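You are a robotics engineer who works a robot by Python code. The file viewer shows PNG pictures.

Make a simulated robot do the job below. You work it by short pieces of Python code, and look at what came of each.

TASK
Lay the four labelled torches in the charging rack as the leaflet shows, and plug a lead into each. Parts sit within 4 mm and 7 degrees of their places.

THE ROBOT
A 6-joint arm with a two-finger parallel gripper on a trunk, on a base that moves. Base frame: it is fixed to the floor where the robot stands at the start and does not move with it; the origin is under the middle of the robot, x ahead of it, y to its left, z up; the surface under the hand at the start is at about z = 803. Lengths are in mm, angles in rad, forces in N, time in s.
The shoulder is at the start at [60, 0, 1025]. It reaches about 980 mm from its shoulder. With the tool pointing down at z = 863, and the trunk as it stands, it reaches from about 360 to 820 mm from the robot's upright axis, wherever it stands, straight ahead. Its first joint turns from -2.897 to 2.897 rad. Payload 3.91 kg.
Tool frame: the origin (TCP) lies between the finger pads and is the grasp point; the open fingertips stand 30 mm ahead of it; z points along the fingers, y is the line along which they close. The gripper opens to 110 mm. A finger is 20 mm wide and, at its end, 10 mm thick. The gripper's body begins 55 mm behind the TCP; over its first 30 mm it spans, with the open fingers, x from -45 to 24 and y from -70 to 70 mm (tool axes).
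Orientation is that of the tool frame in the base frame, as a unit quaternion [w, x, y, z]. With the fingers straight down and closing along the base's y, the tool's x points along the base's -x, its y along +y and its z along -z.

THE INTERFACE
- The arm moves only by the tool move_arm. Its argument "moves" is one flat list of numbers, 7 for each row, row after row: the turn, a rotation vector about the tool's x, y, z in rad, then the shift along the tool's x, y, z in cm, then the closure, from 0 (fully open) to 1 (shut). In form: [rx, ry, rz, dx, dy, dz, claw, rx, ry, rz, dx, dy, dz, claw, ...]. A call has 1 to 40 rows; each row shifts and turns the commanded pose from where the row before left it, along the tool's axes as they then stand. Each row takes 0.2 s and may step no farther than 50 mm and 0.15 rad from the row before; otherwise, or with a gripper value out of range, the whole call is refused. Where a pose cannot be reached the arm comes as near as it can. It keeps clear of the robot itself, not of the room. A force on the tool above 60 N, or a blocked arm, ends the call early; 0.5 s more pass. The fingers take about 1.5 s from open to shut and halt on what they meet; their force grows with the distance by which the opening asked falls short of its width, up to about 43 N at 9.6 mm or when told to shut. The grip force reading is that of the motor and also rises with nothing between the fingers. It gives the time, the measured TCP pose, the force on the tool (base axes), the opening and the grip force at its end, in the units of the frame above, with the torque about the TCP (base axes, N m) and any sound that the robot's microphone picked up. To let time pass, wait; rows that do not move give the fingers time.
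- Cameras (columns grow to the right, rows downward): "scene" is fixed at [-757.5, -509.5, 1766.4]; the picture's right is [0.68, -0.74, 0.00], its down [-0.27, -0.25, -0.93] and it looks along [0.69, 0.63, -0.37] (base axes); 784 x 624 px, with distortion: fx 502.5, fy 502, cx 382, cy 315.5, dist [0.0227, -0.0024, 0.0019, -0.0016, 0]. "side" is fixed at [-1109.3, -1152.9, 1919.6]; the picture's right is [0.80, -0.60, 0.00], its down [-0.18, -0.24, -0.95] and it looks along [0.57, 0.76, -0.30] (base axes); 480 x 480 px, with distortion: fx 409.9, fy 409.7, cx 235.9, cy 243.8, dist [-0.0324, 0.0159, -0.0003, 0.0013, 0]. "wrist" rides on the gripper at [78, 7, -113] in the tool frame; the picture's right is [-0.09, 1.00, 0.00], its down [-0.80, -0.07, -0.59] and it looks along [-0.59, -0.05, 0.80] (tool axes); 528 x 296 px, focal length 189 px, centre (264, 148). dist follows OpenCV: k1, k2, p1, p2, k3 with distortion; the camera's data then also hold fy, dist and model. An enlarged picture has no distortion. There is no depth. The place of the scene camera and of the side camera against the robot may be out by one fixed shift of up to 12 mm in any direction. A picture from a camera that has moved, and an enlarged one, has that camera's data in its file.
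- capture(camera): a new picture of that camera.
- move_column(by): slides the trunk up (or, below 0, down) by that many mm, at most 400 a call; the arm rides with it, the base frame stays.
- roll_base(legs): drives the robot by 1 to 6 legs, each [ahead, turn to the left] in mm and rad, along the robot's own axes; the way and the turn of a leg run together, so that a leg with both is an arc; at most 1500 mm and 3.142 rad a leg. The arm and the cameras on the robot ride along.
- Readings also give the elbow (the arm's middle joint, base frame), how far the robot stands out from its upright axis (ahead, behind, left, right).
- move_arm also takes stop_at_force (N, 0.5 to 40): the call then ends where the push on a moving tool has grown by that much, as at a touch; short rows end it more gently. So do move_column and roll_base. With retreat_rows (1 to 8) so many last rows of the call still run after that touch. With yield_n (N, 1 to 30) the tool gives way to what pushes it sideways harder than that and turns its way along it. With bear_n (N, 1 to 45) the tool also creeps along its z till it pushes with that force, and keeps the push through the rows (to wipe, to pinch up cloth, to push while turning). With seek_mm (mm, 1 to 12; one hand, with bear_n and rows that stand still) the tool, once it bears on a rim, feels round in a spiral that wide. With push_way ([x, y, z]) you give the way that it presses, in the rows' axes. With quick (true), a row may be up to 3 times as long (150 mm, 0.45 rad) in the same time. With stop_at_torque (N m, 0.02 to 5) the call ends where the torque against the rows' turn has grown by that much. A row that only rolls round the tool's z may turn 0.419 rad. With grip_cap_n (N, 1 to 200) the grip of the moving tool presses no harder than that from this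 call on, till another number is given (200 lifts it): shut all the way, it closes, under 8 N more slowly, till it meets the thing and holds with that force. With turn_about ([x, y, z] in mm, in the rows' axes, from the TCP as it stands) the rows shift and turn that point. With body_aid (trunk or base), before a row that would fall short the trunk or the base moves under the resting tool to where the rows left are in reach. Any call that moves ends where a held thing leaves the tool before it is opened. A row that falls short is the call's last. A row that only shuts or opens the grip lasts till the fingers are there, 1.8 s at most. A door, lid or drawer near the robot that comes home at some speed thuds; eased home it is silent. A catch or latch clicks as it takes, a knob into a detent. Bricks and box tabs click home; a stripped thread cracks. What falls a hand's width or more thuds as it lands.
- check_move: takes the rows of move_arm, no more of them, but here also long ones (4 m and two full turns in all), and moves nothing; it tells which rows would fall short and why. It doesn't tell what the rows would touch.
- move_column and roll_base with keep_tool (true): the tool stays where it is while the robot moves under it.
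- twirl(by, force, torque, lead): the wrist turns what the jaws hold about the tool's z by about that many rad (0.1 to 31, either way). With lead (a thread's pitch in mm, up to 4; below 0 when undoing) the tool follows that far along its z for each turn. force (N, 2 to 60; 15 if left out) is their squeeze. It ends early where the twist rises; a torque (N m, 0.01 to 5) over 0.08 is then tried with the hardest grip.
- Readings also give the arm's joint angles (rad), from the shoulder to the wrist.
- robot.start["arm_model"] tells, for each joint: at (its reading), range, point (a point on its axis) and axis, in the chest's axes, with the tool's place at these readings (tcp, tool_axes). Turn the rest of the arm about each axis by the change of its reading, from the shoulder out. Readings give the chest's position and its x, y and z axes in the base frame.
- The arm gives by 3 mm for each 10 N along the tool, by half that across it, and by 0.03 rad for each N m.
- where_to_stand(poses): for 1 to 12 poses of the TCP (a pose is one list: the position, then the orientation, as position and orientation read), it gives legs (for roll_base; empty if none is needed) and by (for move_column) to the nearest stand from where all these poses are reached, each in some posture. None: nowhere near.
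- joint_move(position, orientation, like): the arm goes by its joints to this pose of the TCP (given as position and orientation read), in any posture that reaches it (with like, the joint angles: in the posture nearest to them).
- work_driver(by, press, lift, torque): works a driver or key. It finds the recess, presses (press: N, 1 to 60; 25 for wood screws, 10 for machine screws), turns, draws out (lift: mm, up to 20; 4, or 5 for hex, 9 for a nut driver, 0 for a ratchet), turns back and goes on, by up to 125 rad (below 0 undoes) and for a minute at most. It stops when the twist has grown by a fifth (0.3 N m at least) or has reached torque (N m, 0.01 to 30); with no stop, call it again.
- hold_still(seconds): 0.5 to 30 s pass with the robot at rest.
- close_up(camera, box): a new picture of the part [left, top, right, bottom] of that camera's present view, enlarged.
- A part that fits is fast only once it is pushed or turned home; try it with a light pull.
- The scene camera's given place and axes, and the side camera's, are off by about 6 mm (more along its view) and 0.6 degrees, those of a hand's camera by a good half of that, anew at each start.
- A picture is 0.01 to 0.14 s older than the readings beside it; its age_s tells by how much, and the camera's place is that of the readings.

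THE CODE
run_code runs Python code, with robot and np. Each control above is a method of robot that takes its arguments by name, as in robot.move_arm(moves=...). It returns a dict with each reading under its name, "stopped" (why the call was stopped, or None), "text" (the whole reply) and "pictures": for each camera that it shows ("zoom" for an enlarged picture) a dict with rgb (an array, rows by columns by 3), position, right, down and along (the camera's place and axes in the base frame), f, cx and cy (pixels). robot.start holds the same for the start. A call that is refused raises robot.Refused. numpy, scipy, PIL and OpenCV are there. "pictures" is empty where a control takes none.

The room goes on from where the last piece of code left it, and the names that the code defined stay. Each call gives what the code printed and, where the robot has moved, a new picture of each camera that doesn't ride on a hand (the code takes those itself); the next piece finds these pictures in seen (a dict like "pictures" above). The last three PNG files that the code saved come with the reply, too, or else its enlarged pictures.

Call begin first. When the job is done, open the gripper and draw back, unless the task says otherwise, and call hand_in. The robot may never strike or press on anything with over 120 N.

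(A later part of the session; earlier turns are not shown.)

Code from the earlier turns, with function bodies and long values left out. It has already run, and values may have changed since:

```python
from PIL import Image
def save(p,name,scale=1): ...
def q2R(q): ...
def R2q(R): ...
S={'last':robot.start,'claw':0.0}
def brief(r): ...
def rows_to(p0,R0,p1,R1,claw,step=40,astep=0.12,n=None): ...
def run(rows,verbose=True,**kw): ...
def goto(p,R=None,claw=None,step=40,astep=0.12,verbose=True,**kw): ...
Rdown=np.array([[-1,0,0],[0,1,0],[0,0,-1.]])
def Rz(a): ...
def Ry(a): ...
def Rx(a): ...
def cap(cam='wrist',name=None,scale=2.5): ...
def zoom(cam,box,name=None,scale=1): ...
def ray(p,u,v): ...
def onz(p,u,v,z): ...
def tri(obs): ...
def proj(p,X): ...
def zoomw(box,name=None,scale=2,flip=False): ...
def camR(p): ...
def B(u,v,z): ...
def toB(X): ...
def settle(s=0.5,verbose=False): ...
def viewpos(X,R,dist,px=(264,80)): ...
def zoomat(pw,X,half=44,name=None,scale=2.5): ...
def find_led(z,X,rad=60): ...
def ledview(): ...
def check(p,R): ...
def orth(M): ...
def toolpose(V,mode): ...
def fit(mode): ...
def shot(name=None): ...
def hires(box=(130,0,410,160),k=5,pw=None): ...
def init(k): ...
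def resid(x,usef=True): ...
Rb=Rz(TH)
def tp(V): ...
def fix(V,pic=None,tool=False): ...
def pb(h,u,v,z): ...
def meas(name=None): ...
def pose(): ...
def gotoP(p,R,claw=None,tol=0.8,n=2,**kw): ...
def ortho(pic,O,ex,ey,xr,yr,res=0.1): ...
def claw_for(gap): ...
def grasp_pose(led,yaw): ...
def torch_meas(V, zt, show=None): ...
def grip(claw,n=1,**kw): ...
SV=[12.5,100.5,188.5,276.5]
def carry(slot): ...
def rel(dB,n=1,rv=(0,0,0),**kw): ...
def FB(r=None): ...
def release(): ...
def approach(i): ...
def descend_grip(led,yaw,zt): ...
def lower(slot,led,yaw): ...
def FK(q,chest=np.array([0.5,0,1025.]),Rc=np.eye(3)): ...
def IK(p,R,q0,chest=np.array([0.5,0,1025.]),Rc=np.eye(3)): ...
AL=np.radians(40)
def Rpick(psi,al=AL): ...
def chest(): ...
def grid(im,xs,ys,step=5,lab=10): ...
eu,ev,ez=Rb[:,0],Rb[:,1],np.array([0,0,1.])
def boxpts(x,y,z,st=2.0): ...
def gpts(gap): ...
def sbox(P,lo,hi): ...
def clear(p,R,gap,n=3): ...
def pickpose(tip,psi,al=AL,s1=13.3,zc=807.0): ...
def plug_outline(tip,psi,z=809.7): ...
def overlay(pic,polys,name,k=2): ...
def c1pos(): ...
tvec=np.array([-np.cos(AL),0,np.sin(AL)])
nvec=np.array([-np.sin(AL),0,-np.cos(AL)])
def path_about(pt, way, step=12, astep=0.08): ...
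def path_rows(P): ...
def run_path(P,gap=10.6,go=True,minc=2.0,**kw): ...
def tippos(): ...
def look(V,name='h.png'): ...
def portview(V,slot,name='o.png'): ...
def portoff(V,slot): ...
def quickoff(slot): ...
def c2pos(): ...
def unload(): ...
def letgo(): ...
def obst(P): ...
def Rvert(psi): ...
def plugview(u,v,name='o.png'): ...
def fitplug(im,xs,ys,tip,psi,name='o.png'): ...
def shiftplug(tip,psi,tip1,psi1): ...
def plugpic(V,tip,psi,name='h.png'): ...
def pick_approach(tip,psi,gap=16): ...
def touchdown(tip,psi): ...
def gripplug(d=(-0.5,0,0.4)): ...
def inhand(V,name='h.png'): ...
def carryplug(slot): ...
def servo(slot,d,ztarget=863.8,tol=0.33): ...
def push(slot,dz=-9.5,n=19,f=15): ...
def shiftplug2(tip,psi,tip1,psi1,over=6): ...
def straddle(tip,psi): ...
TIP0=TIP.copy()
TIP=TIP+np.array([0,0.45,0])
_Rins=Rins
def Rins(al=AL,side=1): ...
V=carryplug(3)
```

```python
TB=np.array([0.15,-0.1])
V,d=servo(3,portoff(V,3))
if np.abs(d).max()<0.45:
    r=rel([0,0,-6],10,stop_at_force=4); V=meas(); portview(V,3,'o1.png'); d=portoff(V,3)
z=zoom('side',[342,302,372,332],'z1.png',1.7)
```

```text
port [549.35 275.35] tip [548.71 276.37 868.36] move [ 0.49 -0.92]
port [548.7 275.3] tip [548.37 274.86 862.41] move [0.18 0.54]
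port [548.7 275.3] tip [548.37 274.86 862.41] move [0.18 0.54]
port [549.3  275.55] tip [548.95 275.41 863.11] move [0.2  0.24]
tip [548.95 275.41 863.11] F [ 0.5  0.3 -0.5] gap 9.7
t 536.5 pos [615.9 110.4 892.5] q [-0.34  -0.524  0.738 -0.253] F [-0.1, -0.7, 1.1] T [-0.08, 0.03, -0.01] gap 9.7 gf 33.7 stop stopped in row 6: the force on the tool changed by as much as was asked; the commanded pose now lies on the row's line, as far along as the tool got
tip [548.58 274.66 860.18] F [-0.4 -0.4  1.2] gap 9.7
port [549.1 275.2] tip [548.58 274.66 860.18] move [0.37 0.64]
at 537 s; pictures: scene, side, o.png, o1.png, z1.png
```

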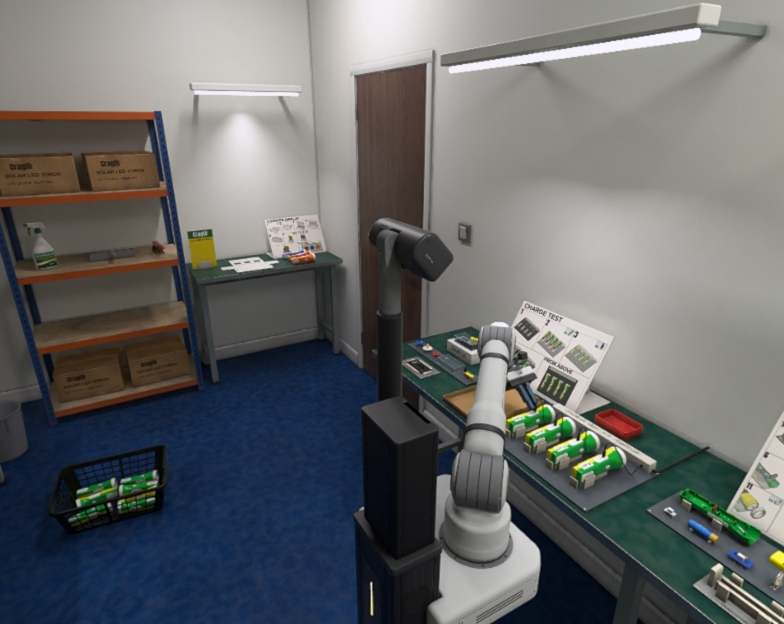

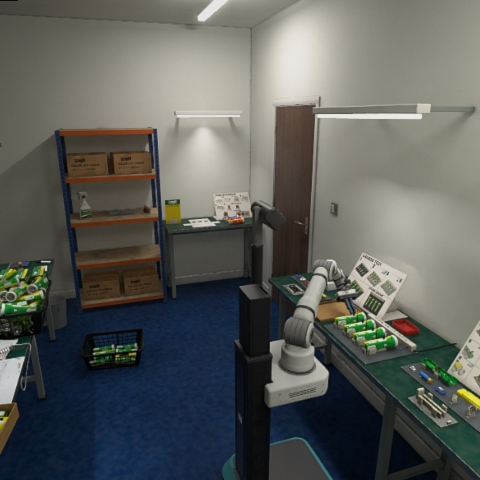

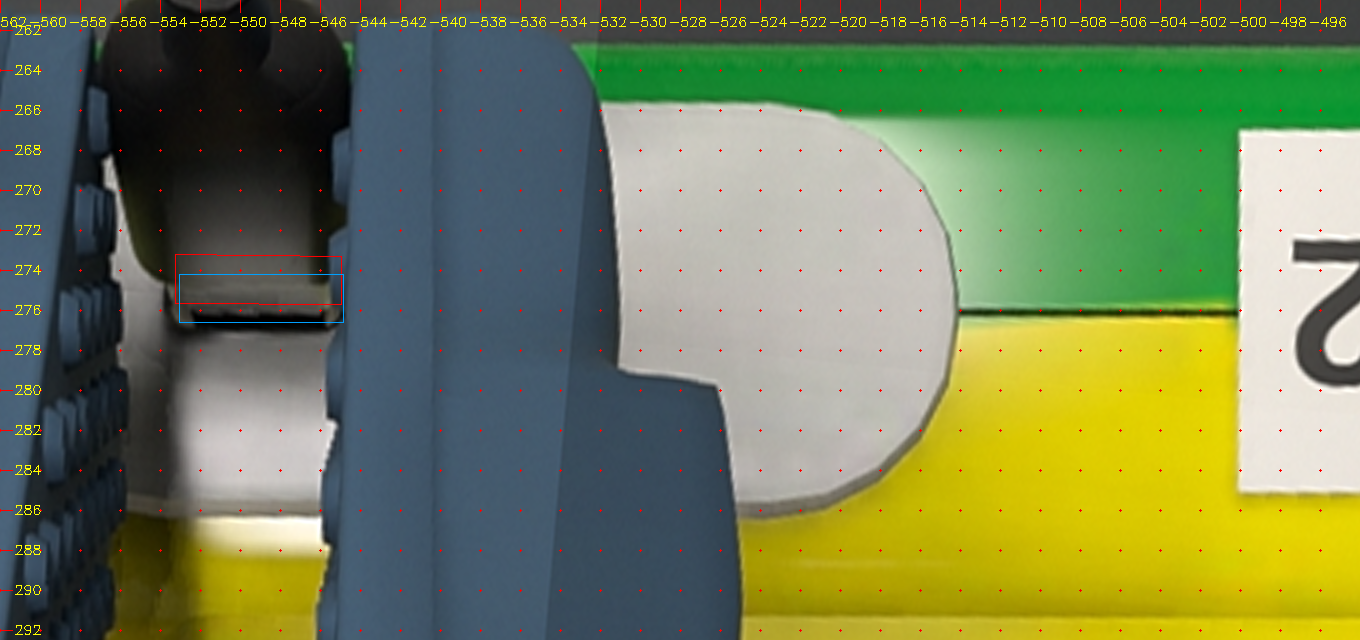

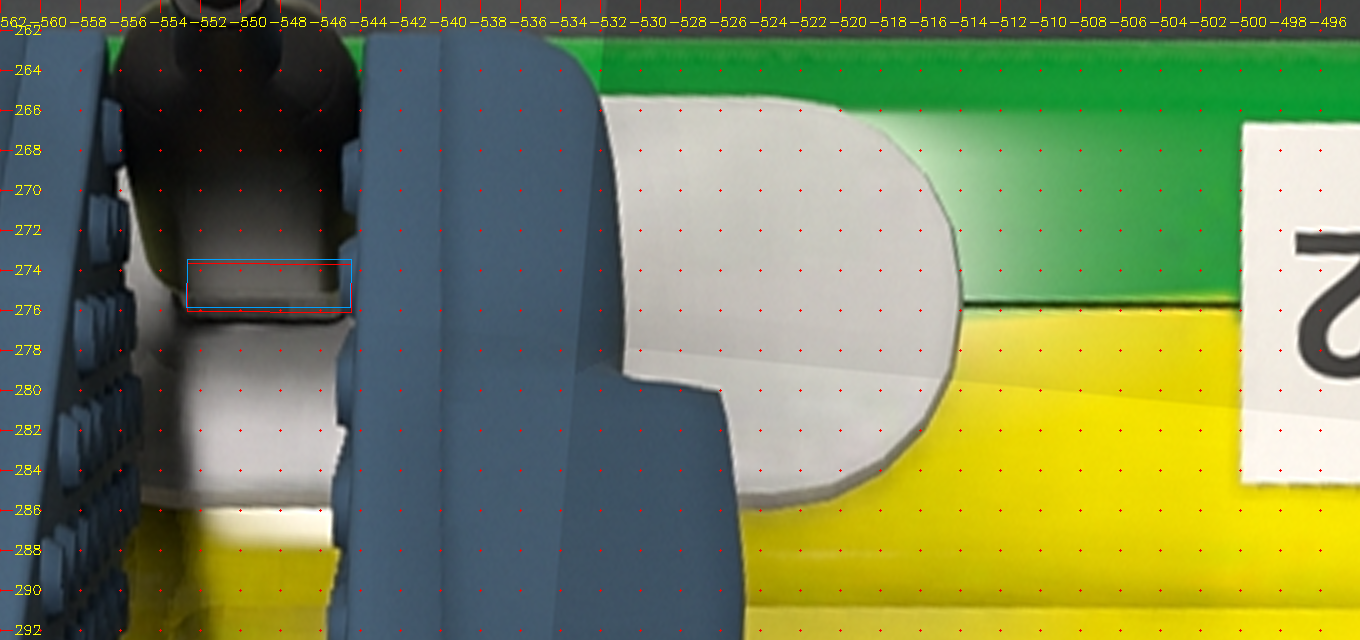

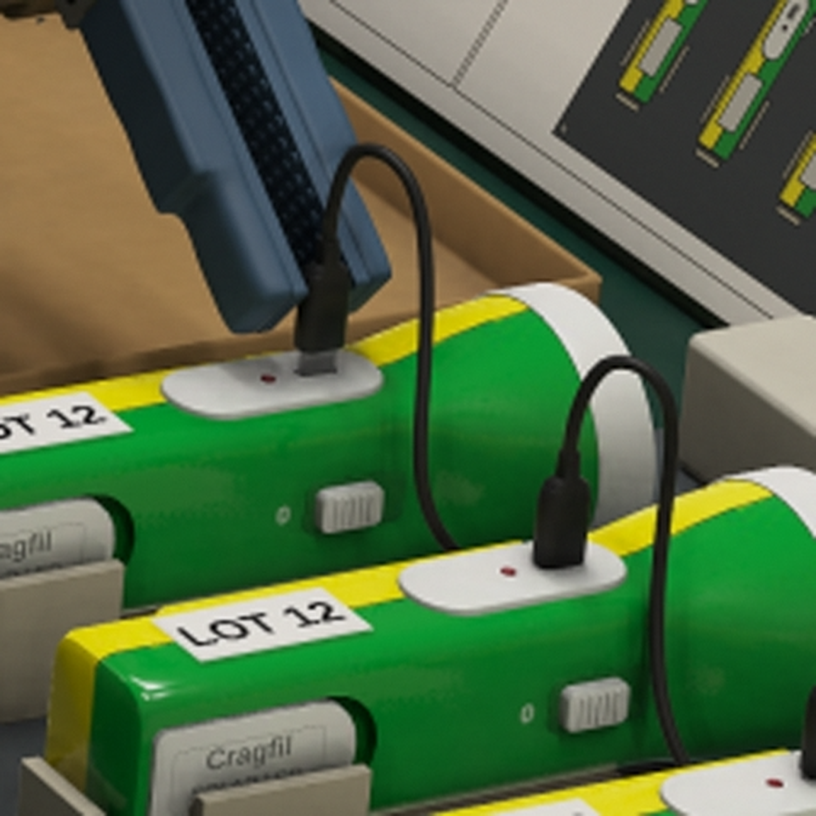

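```python
rel([0,0.3,0],verbose=False)
r=push(3); d=portoff(S['V'],3)
z=zoom('side',[342,302,372,332],'z1.png',1.7)
```

```text
t 541.3 pos [616.  111.8 888.6] q [-0.342 -0.522  0.739 -0.255] F [-2.5, -1.5, 8.5] T [-0.26, 0.14, 0.01] gap 9.7 gf 33.8 stop None
['heard: snap']
tip [548.35 276.05 855.68] F [-0.8 -1.9  7.9] gap 9.7
C2 [548.7 285.7 861.8] T [-0.30045413  0.01507691 -0.02      ]
port [548.7  276.05] tip [548.35 276.05 855.68] move [0.2 0.1]
at 542 s; pictures: scene, side, o.png, z1.png
```

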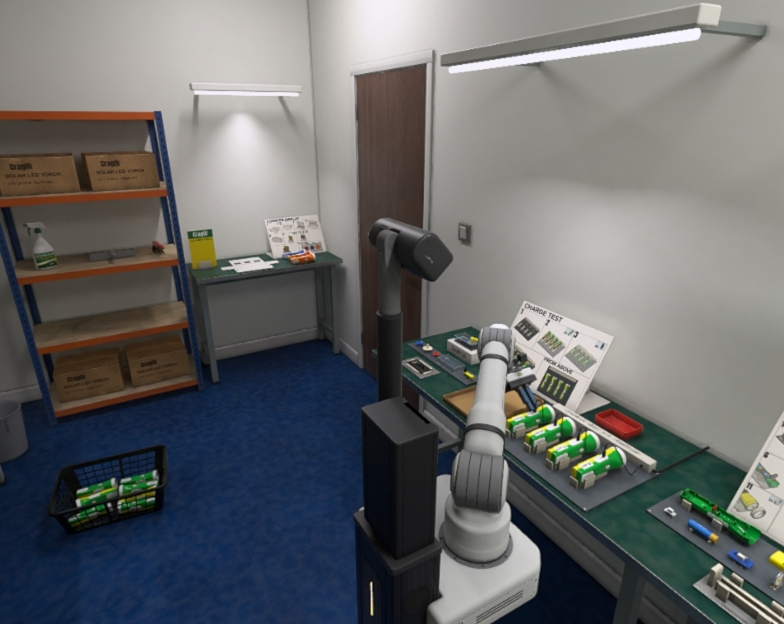

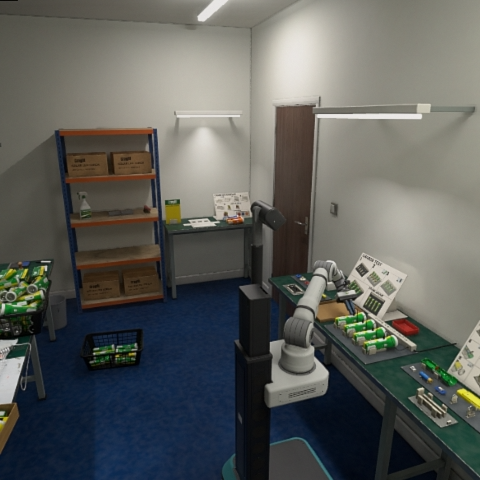

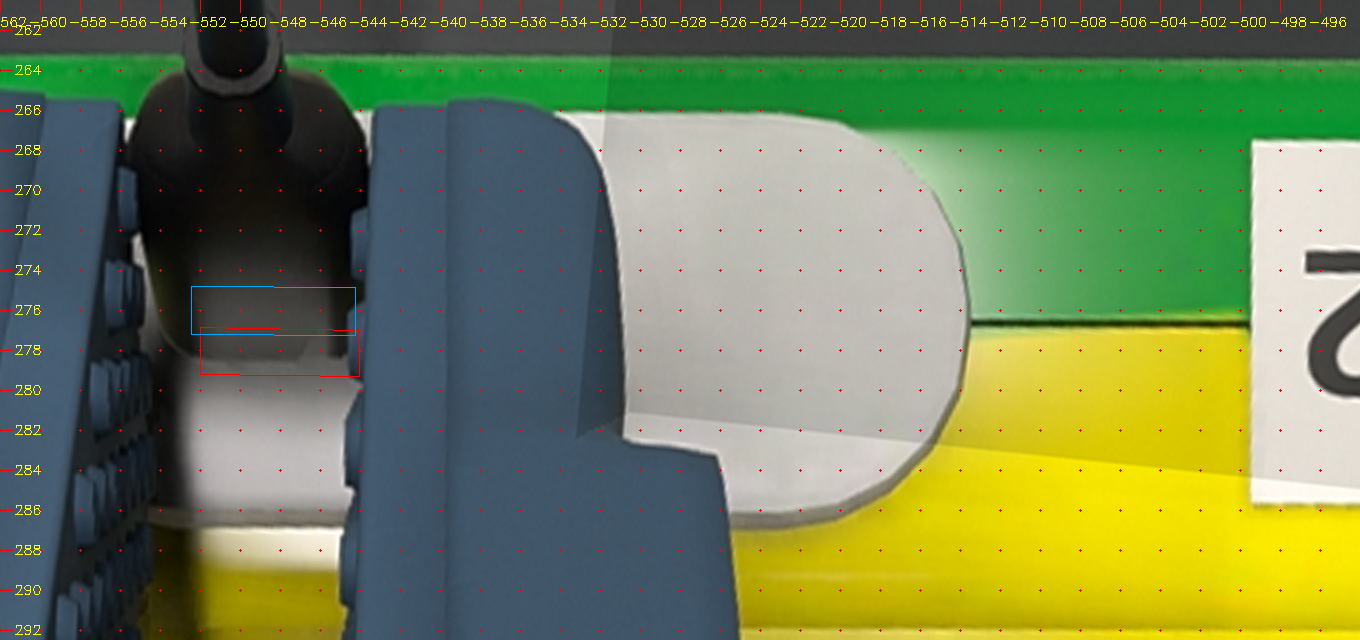

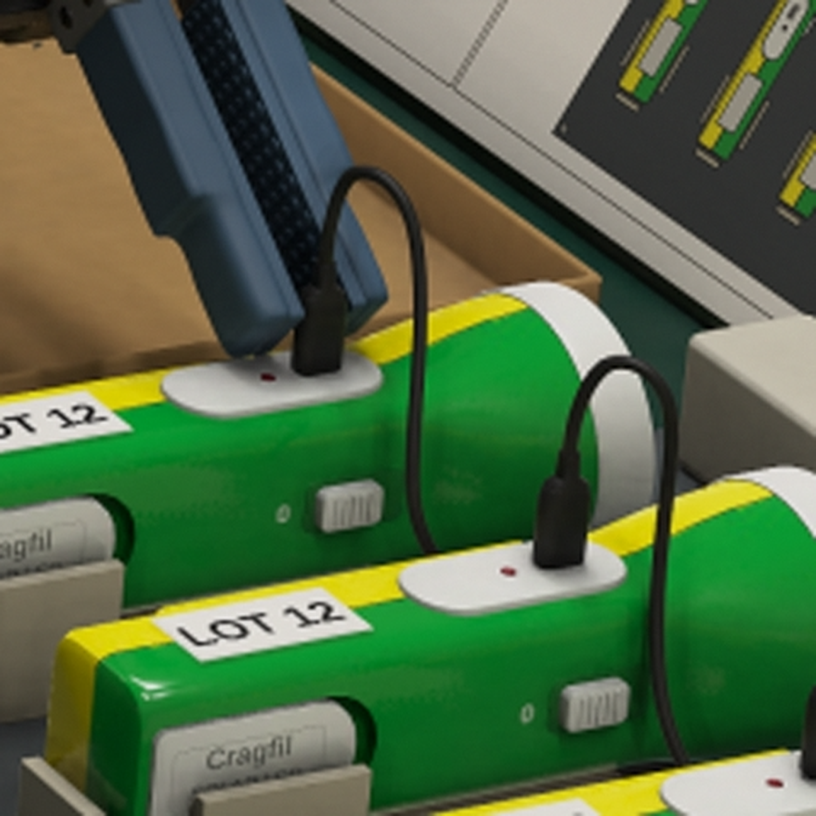

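```python
letgo(); PLUGGED=[0,1,2,3]; Rins=_Rins
P=path_about(np.zeros(3),[(B(480,280,1000),Rb@Rz(0.7)@Rdown)],step=25,astep=0.1); r=run_path(P,17); assert r is not None
S['claw']=0.0
Rl=Rb@Ry(-np.radians(45))@Rdown; C1=np.array([10,0,30.]); IMS=[]
P=path_about(C1,[(B(490,270,950),Rl)],step=20,astep=0.1); r=run_path(P,110); assert r is not None
for k in (3,2,1,0):
    P=path_about(C1,[(B(490,SV[k]-8,888),Rl)],step=20); r=run_path(P,110,minc=8)
    if r is None: break
    V=meas(); f=fix(V); u,v=proj(f,B(548,SV[k],868))
    z=zoom('wrist',[u-30,v-17,u+30,v+17]); IMS.append(np.rot90(z['rgb'][:,120:408],2).astype(np.uint8))
Image.fromarray(np.concatenate([np.concatenate(IMS[:2],1),np.concatenate(IMS[2:],1)],0) if len(IMS)==4 else np.concatenate(IMS,1)).resize((1152,1184) if len(IMS)==4 else (576*len(IMS),592),Image.LANCZOS).save('o.png')
```

```text
F [-0.2  0.1  0.5]
t 545.9 pos [615.9 112.2 888.5] q [-0.34  -0.525  0.739 -0.253] F [0.2, -1.0, 0.9] T [-0.01, -0.01, -0.02] gap 16.7 gf 0.2 stop None
t 548.8 pos [631.4 156.8 926.2] q [-0.339 -0.524  0.739 -0.252] F [0.5, -0.4, 0.0] T [0.02, -0.01, 0.01] gap 16.7 gf 0.0 stop None
t 549.7 pos [631.3 157.4 956.4] q [-0.339 -0.524  0.739 -0.252] F [-0.1, 0.2, -0.5] T [0.02, -0.04, -0.02] gap 16.7 gf 0.1 stop None
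min clearance (40.6, 'finger', 'lead3') 13
every row is in reach
t 552.7 pos [ 544.9  110.7 1000.9] q [-0.001 -0.186  0.983 -0.002] F [0.1, 0.2, 0.8] T [-0.01, -0.01, 0.01] gap 16.7 gf 0.0 stop None
min clearance (58.7, 'finger', 'lead3') 11
every row is in reach
t 555.3 pos [536.  103.3 976.8] q [ 0.378  0.149  0.912 -0.06 ] F [0.2, 0.4, -0.1] T [-0.02, 0.0, -0.02] gap 110.0 gf 0.1 stop None
min clearance (28.0, 'finger', 'torch2') 4
every row is in reach
t 556.5 pos [535.5 103.2 918.3] q [ 0.378  0.149  0.912 -0.06 ] F [-0.3, 0.0, 0.4] T [0.0, 0.0, 0.0] gap 110.0 gf 0.1 stop None
min clearance (28.0, 'finger', 'torch1') 5
every row is in reach
t 558.4 pos [509.2  19.5 915.6] q [ 0.378  0.146  0.912 -0.065] F [-0.4, 1.3, 0.2] T [0.02, -0.01, 0.03] gap 110.0 gf 0.0 stop None
min clearance (27.8, 'finger', 'torch2') 5
every row is in reach
t 560.3 pos [482.7 -65.2 915.6] q [ 0.377  0.148  0.912 -0.06 ] F [-0.3, 1.4, -0.5] T [0.01, 0.0, -0.04] gap 110.0 gf 0.0 stop None
min clearance (27.5, 'finger', 'torch0') 5
would fall short: row 5 (row 5: joint 3, 6 at its end (1 is at the shoulder); short by 19.0 mm and 0.0 rad; the last pose is in reach with the trunk moved by -50.0 mm; with body_aid the robot looks for a place from which the rows are in reach)
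at 561 s; pictures: scene, side, o.png
```

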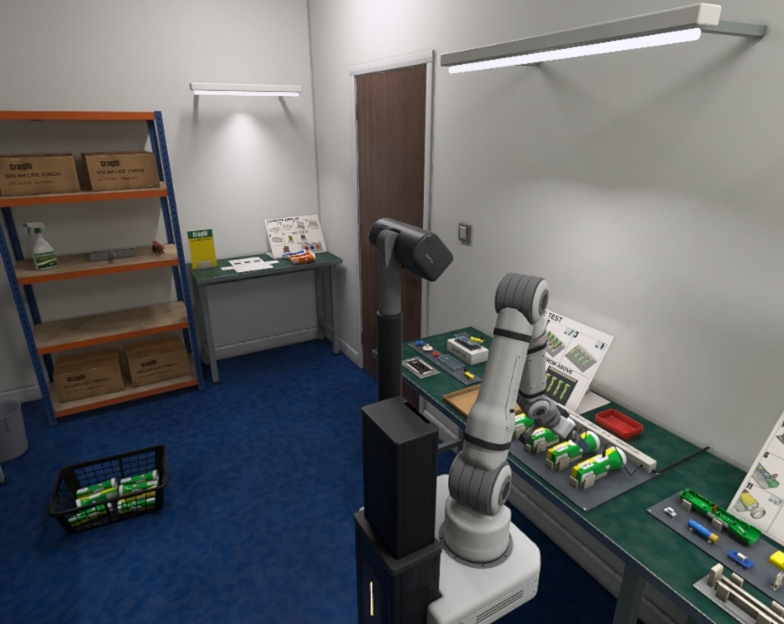

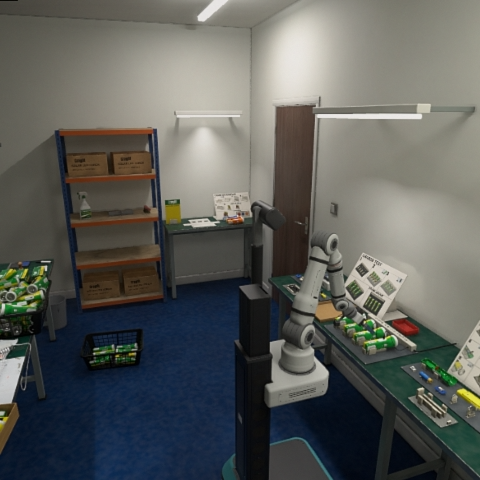

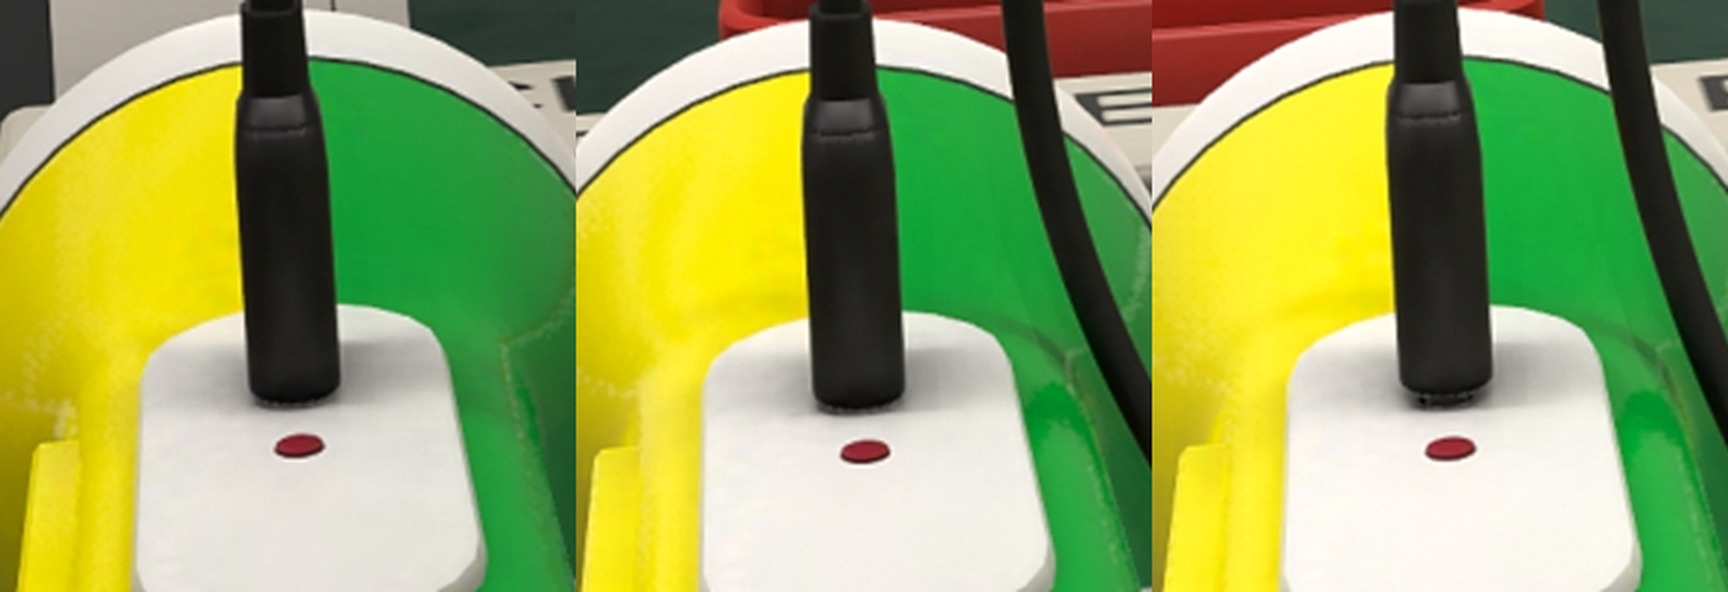

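```python
def lowview(k,u0=505):
    P=path_about(C1,[(B(u0,SV[k]-8,888),Rl)],step=20); r=run_path(P,S['last']['finger_gap'],minc=8,verbose=False); assert r is not None
    V=meas(); f=fix(V); u,v=proj(f,B(548,SV[k],868))
    z=zoom('wrist',[u-30,v-17,u+30,v+17]); return V,np.rot90(z['rgb'][:,120:408],2).astype(np.uint8)
V,i0=lowview(0,515); V,i1=lowview(1,515)
Image.fromarray(np.concatenate([i1,i0],1)).resize((1152,592),Image.LANCZOS).save('o.png')
for k in (0,1):
    p=B(549,SV[k],864.5)-Rl@C1; print([c for c in clear(p,Rl,16,6)],check(p,Rl)['text'][:100])
```

```text
min clearance (10.9, 'finger', 'lead1') 5
every row is in reach
min clearance (10.9, 'finger', 'lead1') 5
every row is in reach
[(-18.7, 'finger', 'lead0'), (3.5, 'finger', 'torch0'), (8.8, 'finger', 'head0'), (19.5, 'finger', 'switch0'), (30.5, 'finger', 'lead1'), (43.4, 'rail', 'lead0')] every row is in reach
[(-18.7, 'finger', 'lead1'), (3.5, 'finger', 'torch1'), (8.8, 'finger', 'head1'), (19.5, 'finger', 'switch1'), (30.5, 'finger', 'lead2'), (43.4, 'rail', 'lead1')] every row is in reach
at 565 s; pictures: scene, side, o.png
```

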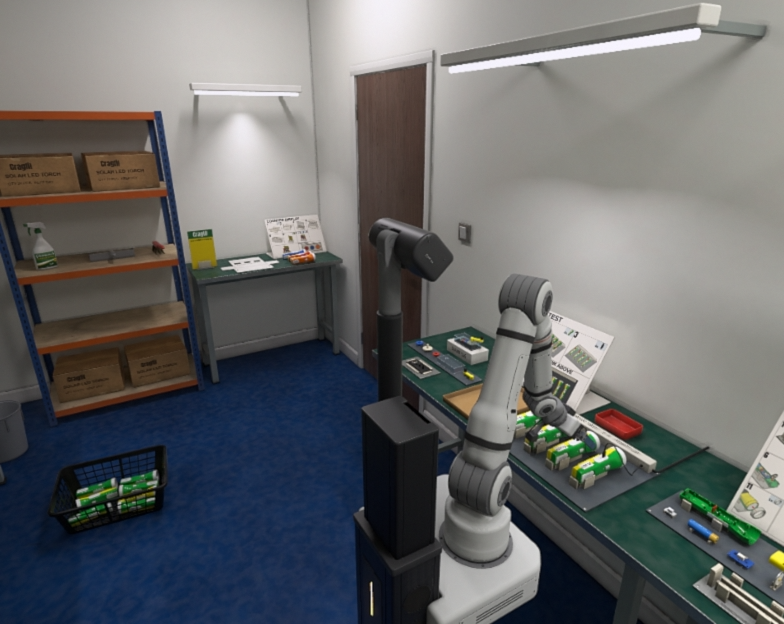

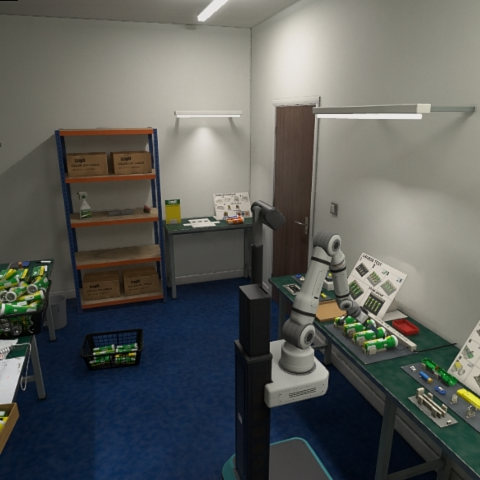

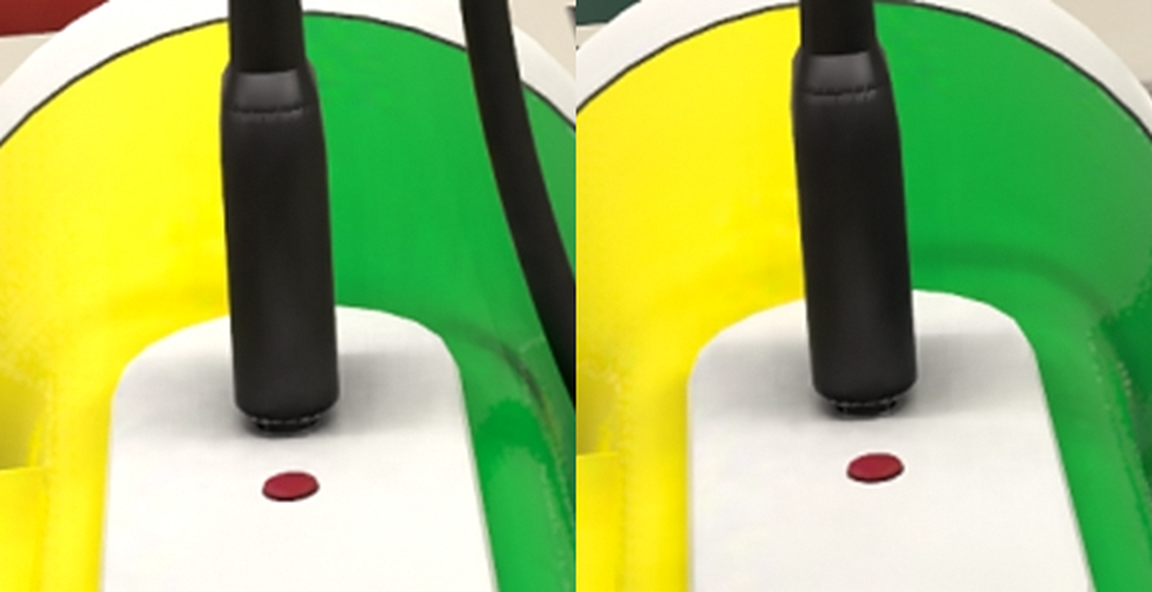

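```python
def plugv(V,k,name='o.png'):
    f=fix(V); u,v=proj(f,B(545,SV[k],871))
    z=zoom('wrist',[u-35,v-22,u+35,v+22]); f=fix(V,z)
    im,xs,ys=ortho(f,B(547,0,0),-ev,-ez,(-SV[k]-20,-SV[k]+20),(-892,-852),0.05)
    g=im.astype(float).max(2); rows=(ys>-875)&(ys<-867); prof=g[rows].mean(0); i0=int(np.argmin(abs(xs+SV[k]))); dark=prof<70
    a=i0
    while dark[a]: a-=1
    b=i0
    while dark[b]: b+=1
    vc=-(xs[a]+xs[b])/2; Image.fromarray(grid(im,xs,ys)).save(name); print('plug v',round(vc,2),'width',round(xs[b]-xs[a],2),'C1',c1pos(),FB()); return vc
def prepress(k):
    S['claw']=claw_for(14)
    P=path_about(C1,[(B(505,SV[k],885),Rl)],step=15); run(path_rows(P)+[[0,0,0,0,0,0,S['claw']]]*4,verbose=False); settle(1.0)
    V=gotoP(B(522,SV[k],867)-Rl@C1,Rl,step=8,tol=0.8,n=1)
    return plugv(V,k)
vc=prepress(1)
```

```text
at [507.7 100.4 896.1] err [ 0.2  0.1 -0.9] [ 0.0001 -0.0018  0.0007] F [-0.5, -1.0, -0.7] gap 13.7 j [-0.422, 0.394, 0.0, 2.414, -2.473, 0.497, 2.85]
plug v 100.48 width 5.95 C1 [521.8 100.4 867.8] [ 0.1 -0.  -0.1]
at 570 s; pictures: scene, side, o.png
```

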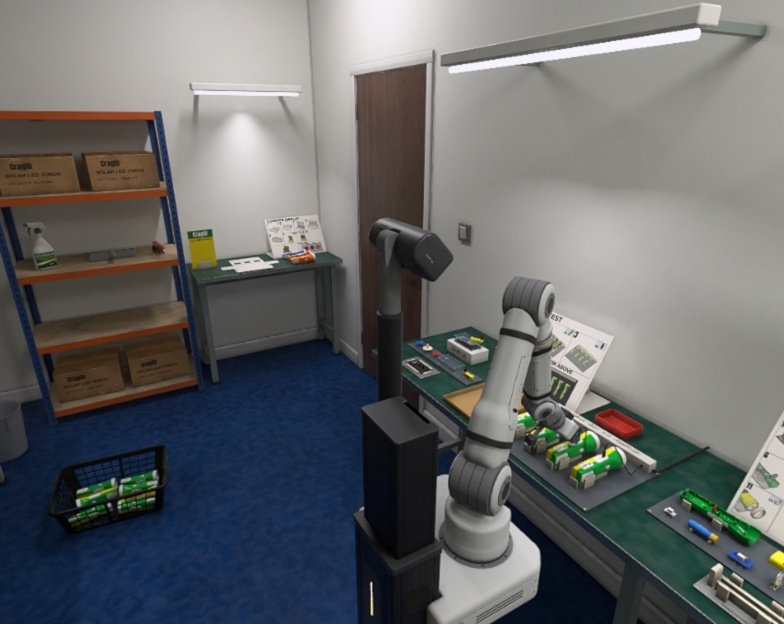

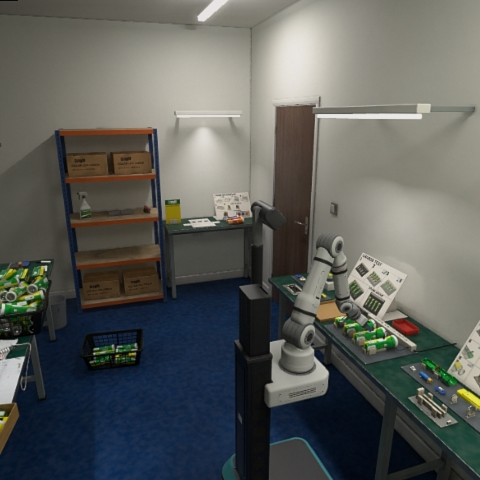

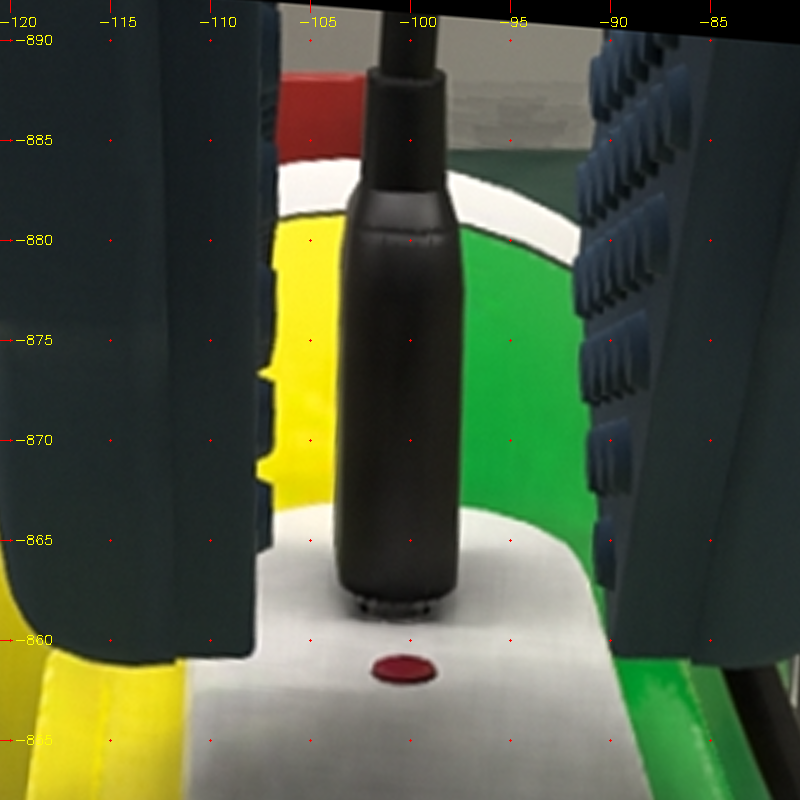

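```python
def advance(k,vc):
    p=B(546,vc,866.3)-Rl@C1; c=check(p,Rl); print(c['text'][:200]); assert 'every row' in c['text']
    r=goto(p,Rl,step=3,stop_at_force=2.5); assert not r['stopped']
    for i in range(3):
        V=meas(); vc=plugv(V,k); e=vc-c1pos()[1]
        if abs(e)<0.45: break
        rel([0,0.6*e,0],verbose=False)
    return e
def press(k):
    r=grip(1.0,3,grip_cap_n=22); V=meas(); z0=c1pos(); print(z0,FB())
    r=rel([0,0,-5],10,stop_at_force=14); print([l for l in r['text'].split('\n') if 'heard' in l]); V=meas(); print(c1pos(),FB())
    unload()
    r=grip(claw_for(14),2)
    rel([-24,0,3],6,stop_at_force=3); V=meas(); plugv(V,k,'o1.png')
e=advance(1,vc)
if abs(e)<0.7: press(1)
```

```text
every row is in reach
t 572.0 pos [538.1 -74.9 896.1] q [ 0.38   0.147  0.911 -0.064] F [0.0, 0.6, 0.1] T [-0.02, 0.01, -0.03] gap 13.7 gf 0.1 stop None
plug v 100.4 width 6.1 C1 [547.6  99.6 867.5] [-0.1 -0.3 -0.2]
plug v 100.45 width 6.1 C1 [547.6  99.7 867.5] [-0.2  0.1 -0. ]
plug v 100.58 width 6.05 C1 [546.5 101.2 867.3] [ 0.1  0.2 -0. ]
t 576.5 pos [536.  -74.4 895.3] q [ 0.38   0.147  0.911 -0.064] F [-0.6, 0.2, 0.3] T [0.01, -0.01, -0.01] gap 5.2 gf 22.0 stop None
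[545.7 100.7 867. ] [ 0.2 -0.3  0.8]
t 579.2 pos [535.5 -73.9 894. ] q [ 0.385  0.148  0.909 -0.065] F [-1.4, -0.3, 11.0] T [-0.06, -0.1, -0.02] gap 5.2 gf 21.9 stop None
[]
[545.5 100.6 865.4] [-0.3 -0.8 10.8]
F [-0.2 -0.4  3.3]
t 584.8 pos [537.3 -73.5 893.7] q [ 0.381  0.149  0.91  -0.062] F [0.4, -0.2, -0.1] T [0.03, 0.01, -0.03] gap 14.0 gf 0.0 stop None
t 586.5 pos [513.9 -66.  897.1] q [ 0.382  0.149  0.91  -0.062] F [-0.2, 0.2, 0.0] T [-0.03, -0.01, 0.0] gap 14.0 gf 0.0 stop None
plug v 100.95 width 5.9 C1 [523.1 101.4 868.7] [-0.2  0.1  0.2]
at 587 s; pictures: scene, side, o.png, o1.png
```

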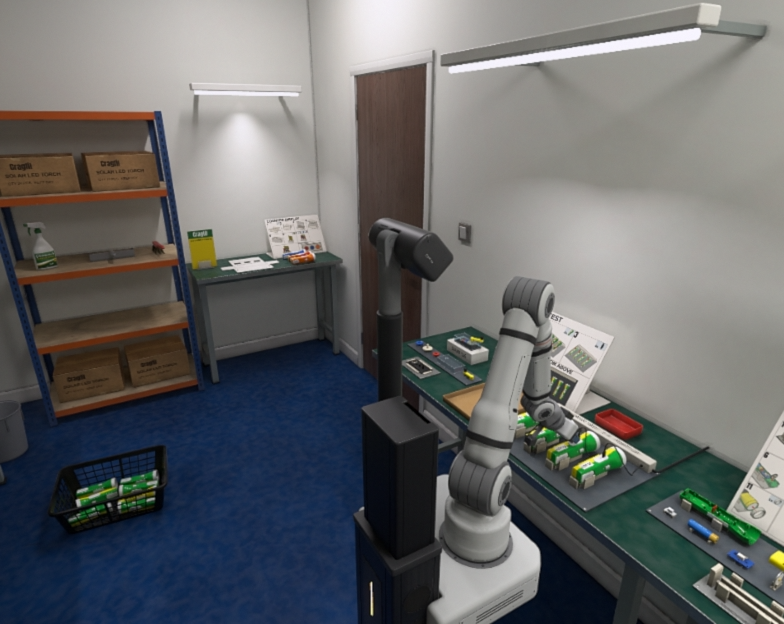

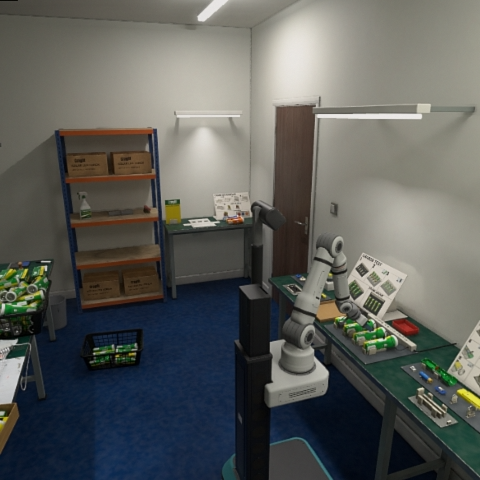

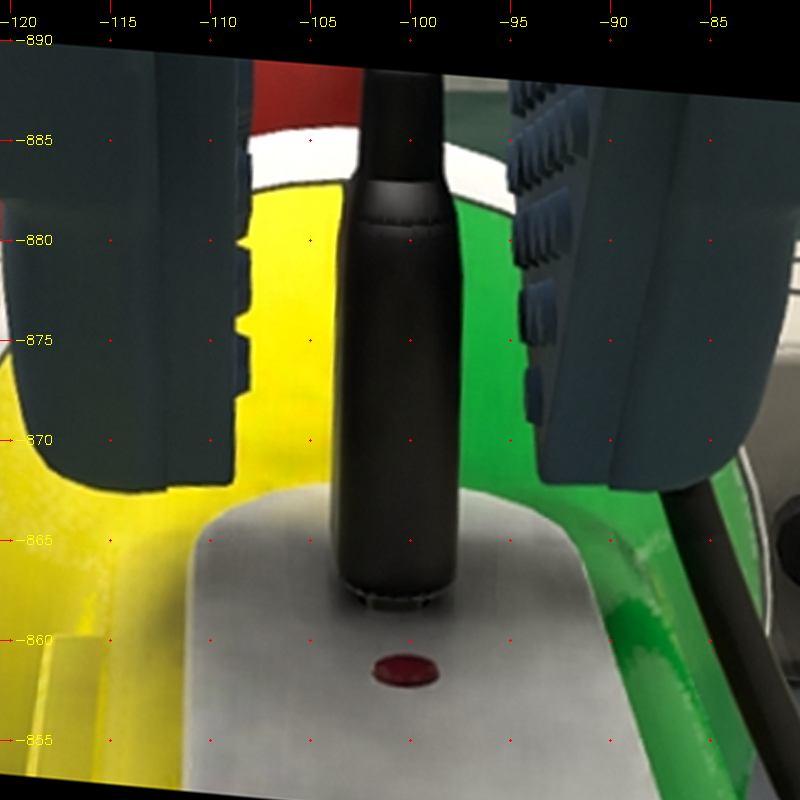

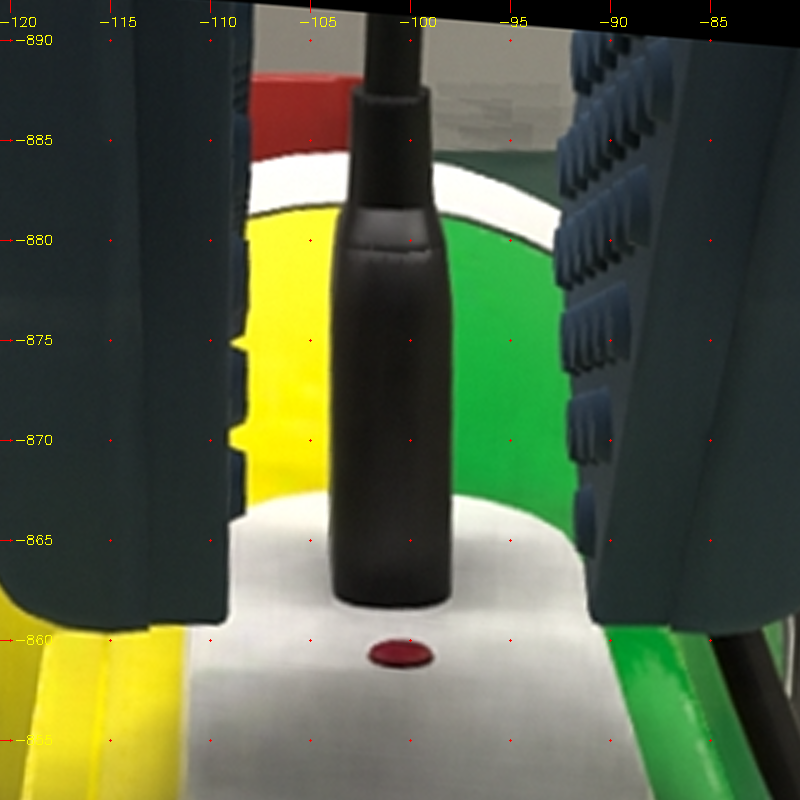

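```python
def prepress(k):
    S['claw']=claw_for(14)
    p,R=pose(); c=toB(p+R@C1)
    P=path_about(C1,[(B(518,c[1],882),Rl),(B(518,SV[k],882),Rl),(B(522,SV[k],868),Rl)],step=12)
    r=run_path(P,14,minc=2); assert r is not None
    V=gotoP(B(522,SV[k],867)-Rl@C1,Rl,step=8,tol=0.8,n=1)
    return plugv(V,k)
vc=prepress(0); e=advance(0,vc)
if abs(e)<0.8: press(0)
```

```text
min clearance (3.9, 'finger', 'lead0') 12
every row is in reach
t 590.0 pos [ 485.4 -152.5  897.1] q [ 0.374  0.146  0.914 -0.066] F [0.4, 0.4, -0.1] T [0.01, 0.0, 0.0] gap 14.0 gf 0.0 stop None
at [508.7  11.1 895.4] err [-0.8  1.4 -0.1] [-0.0059 -0.0072  0.0104] F [0.3, 0.2, 0.7] gap 14.0 j [-0.171, 0.361, 0.0, 2.484, -2.855, 0.49, 3.009]
plug v 11.95 width 6.0 C1 [522.6  10.8 867. ] [0.1 0.1 0.2]
every row is in reach
t 594.1 pos [ 508.6 -157.5  894.1] q [ 0.379  0.146  0.912 -0.065] F [0.4, 0.7, 1.1] T [0.01, 0.01, 0.0] gap 14.0 gf 0.0 stop None
plug v 12.68 width 6.05 C1 [545.9  13.2 866.4] [ 0.2 -0.  -0.4]
plug v 12.65 width 6.0 C1 [545.9  13.2 866.4] [-0.3  0.2 -0.1]
plug v 13.0 width 6.1 C1 [544.8  13.7 866.8] [ 0.2 -0.  -0.1]
t 598.7 pos [ 507.1 -156.3  894.6] q [ 0.38   0.146  0.911 -0.065] F [-0.7, -0.3, 1.3] T [-0.02, -0.06, -0.04] gap 5.1 gf 21.6 stop None
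[545.8  13.2 866.5] [-0.1  0.   0.5]
t 601.5 pos [ 506.8 -157.2  892.6] q [ 0.383  0.147  0.91  -0.067] F [-0.8, -0.4, 10.8] T [-0.1, -0.18, 0.0] gap 5.1 gf 22.0 stop None
[]
[545.1  12.1 865.3] [-0.3 -0.3 10.4]
F [ 0.1 -0.3  3. ]
t 607.1 pos [ 506.9 -157.6  892.3] q [ 0.38   0.146  0.911 -0.066] F [-0.6, 0.1, -0.2] T [0.02, 0.03, 0.01] gap 13.9 gf 0.0 stop None
t 608.4 pos [ 488.8 -151.9  895.9] q [ 0.378  0.147  0.912 -0.066] F [0.1, 0.3, 0.8] T [0.04, 0.0, -0.01] gap 13.9 gf 0.2 stop None
plug v 12.6 width 5.9 C1 [526.6  11.1 867.5] [ 0.1 -0.1 -0.1]
at 609 s; pictures: scene, side, o.png, o1.png
```

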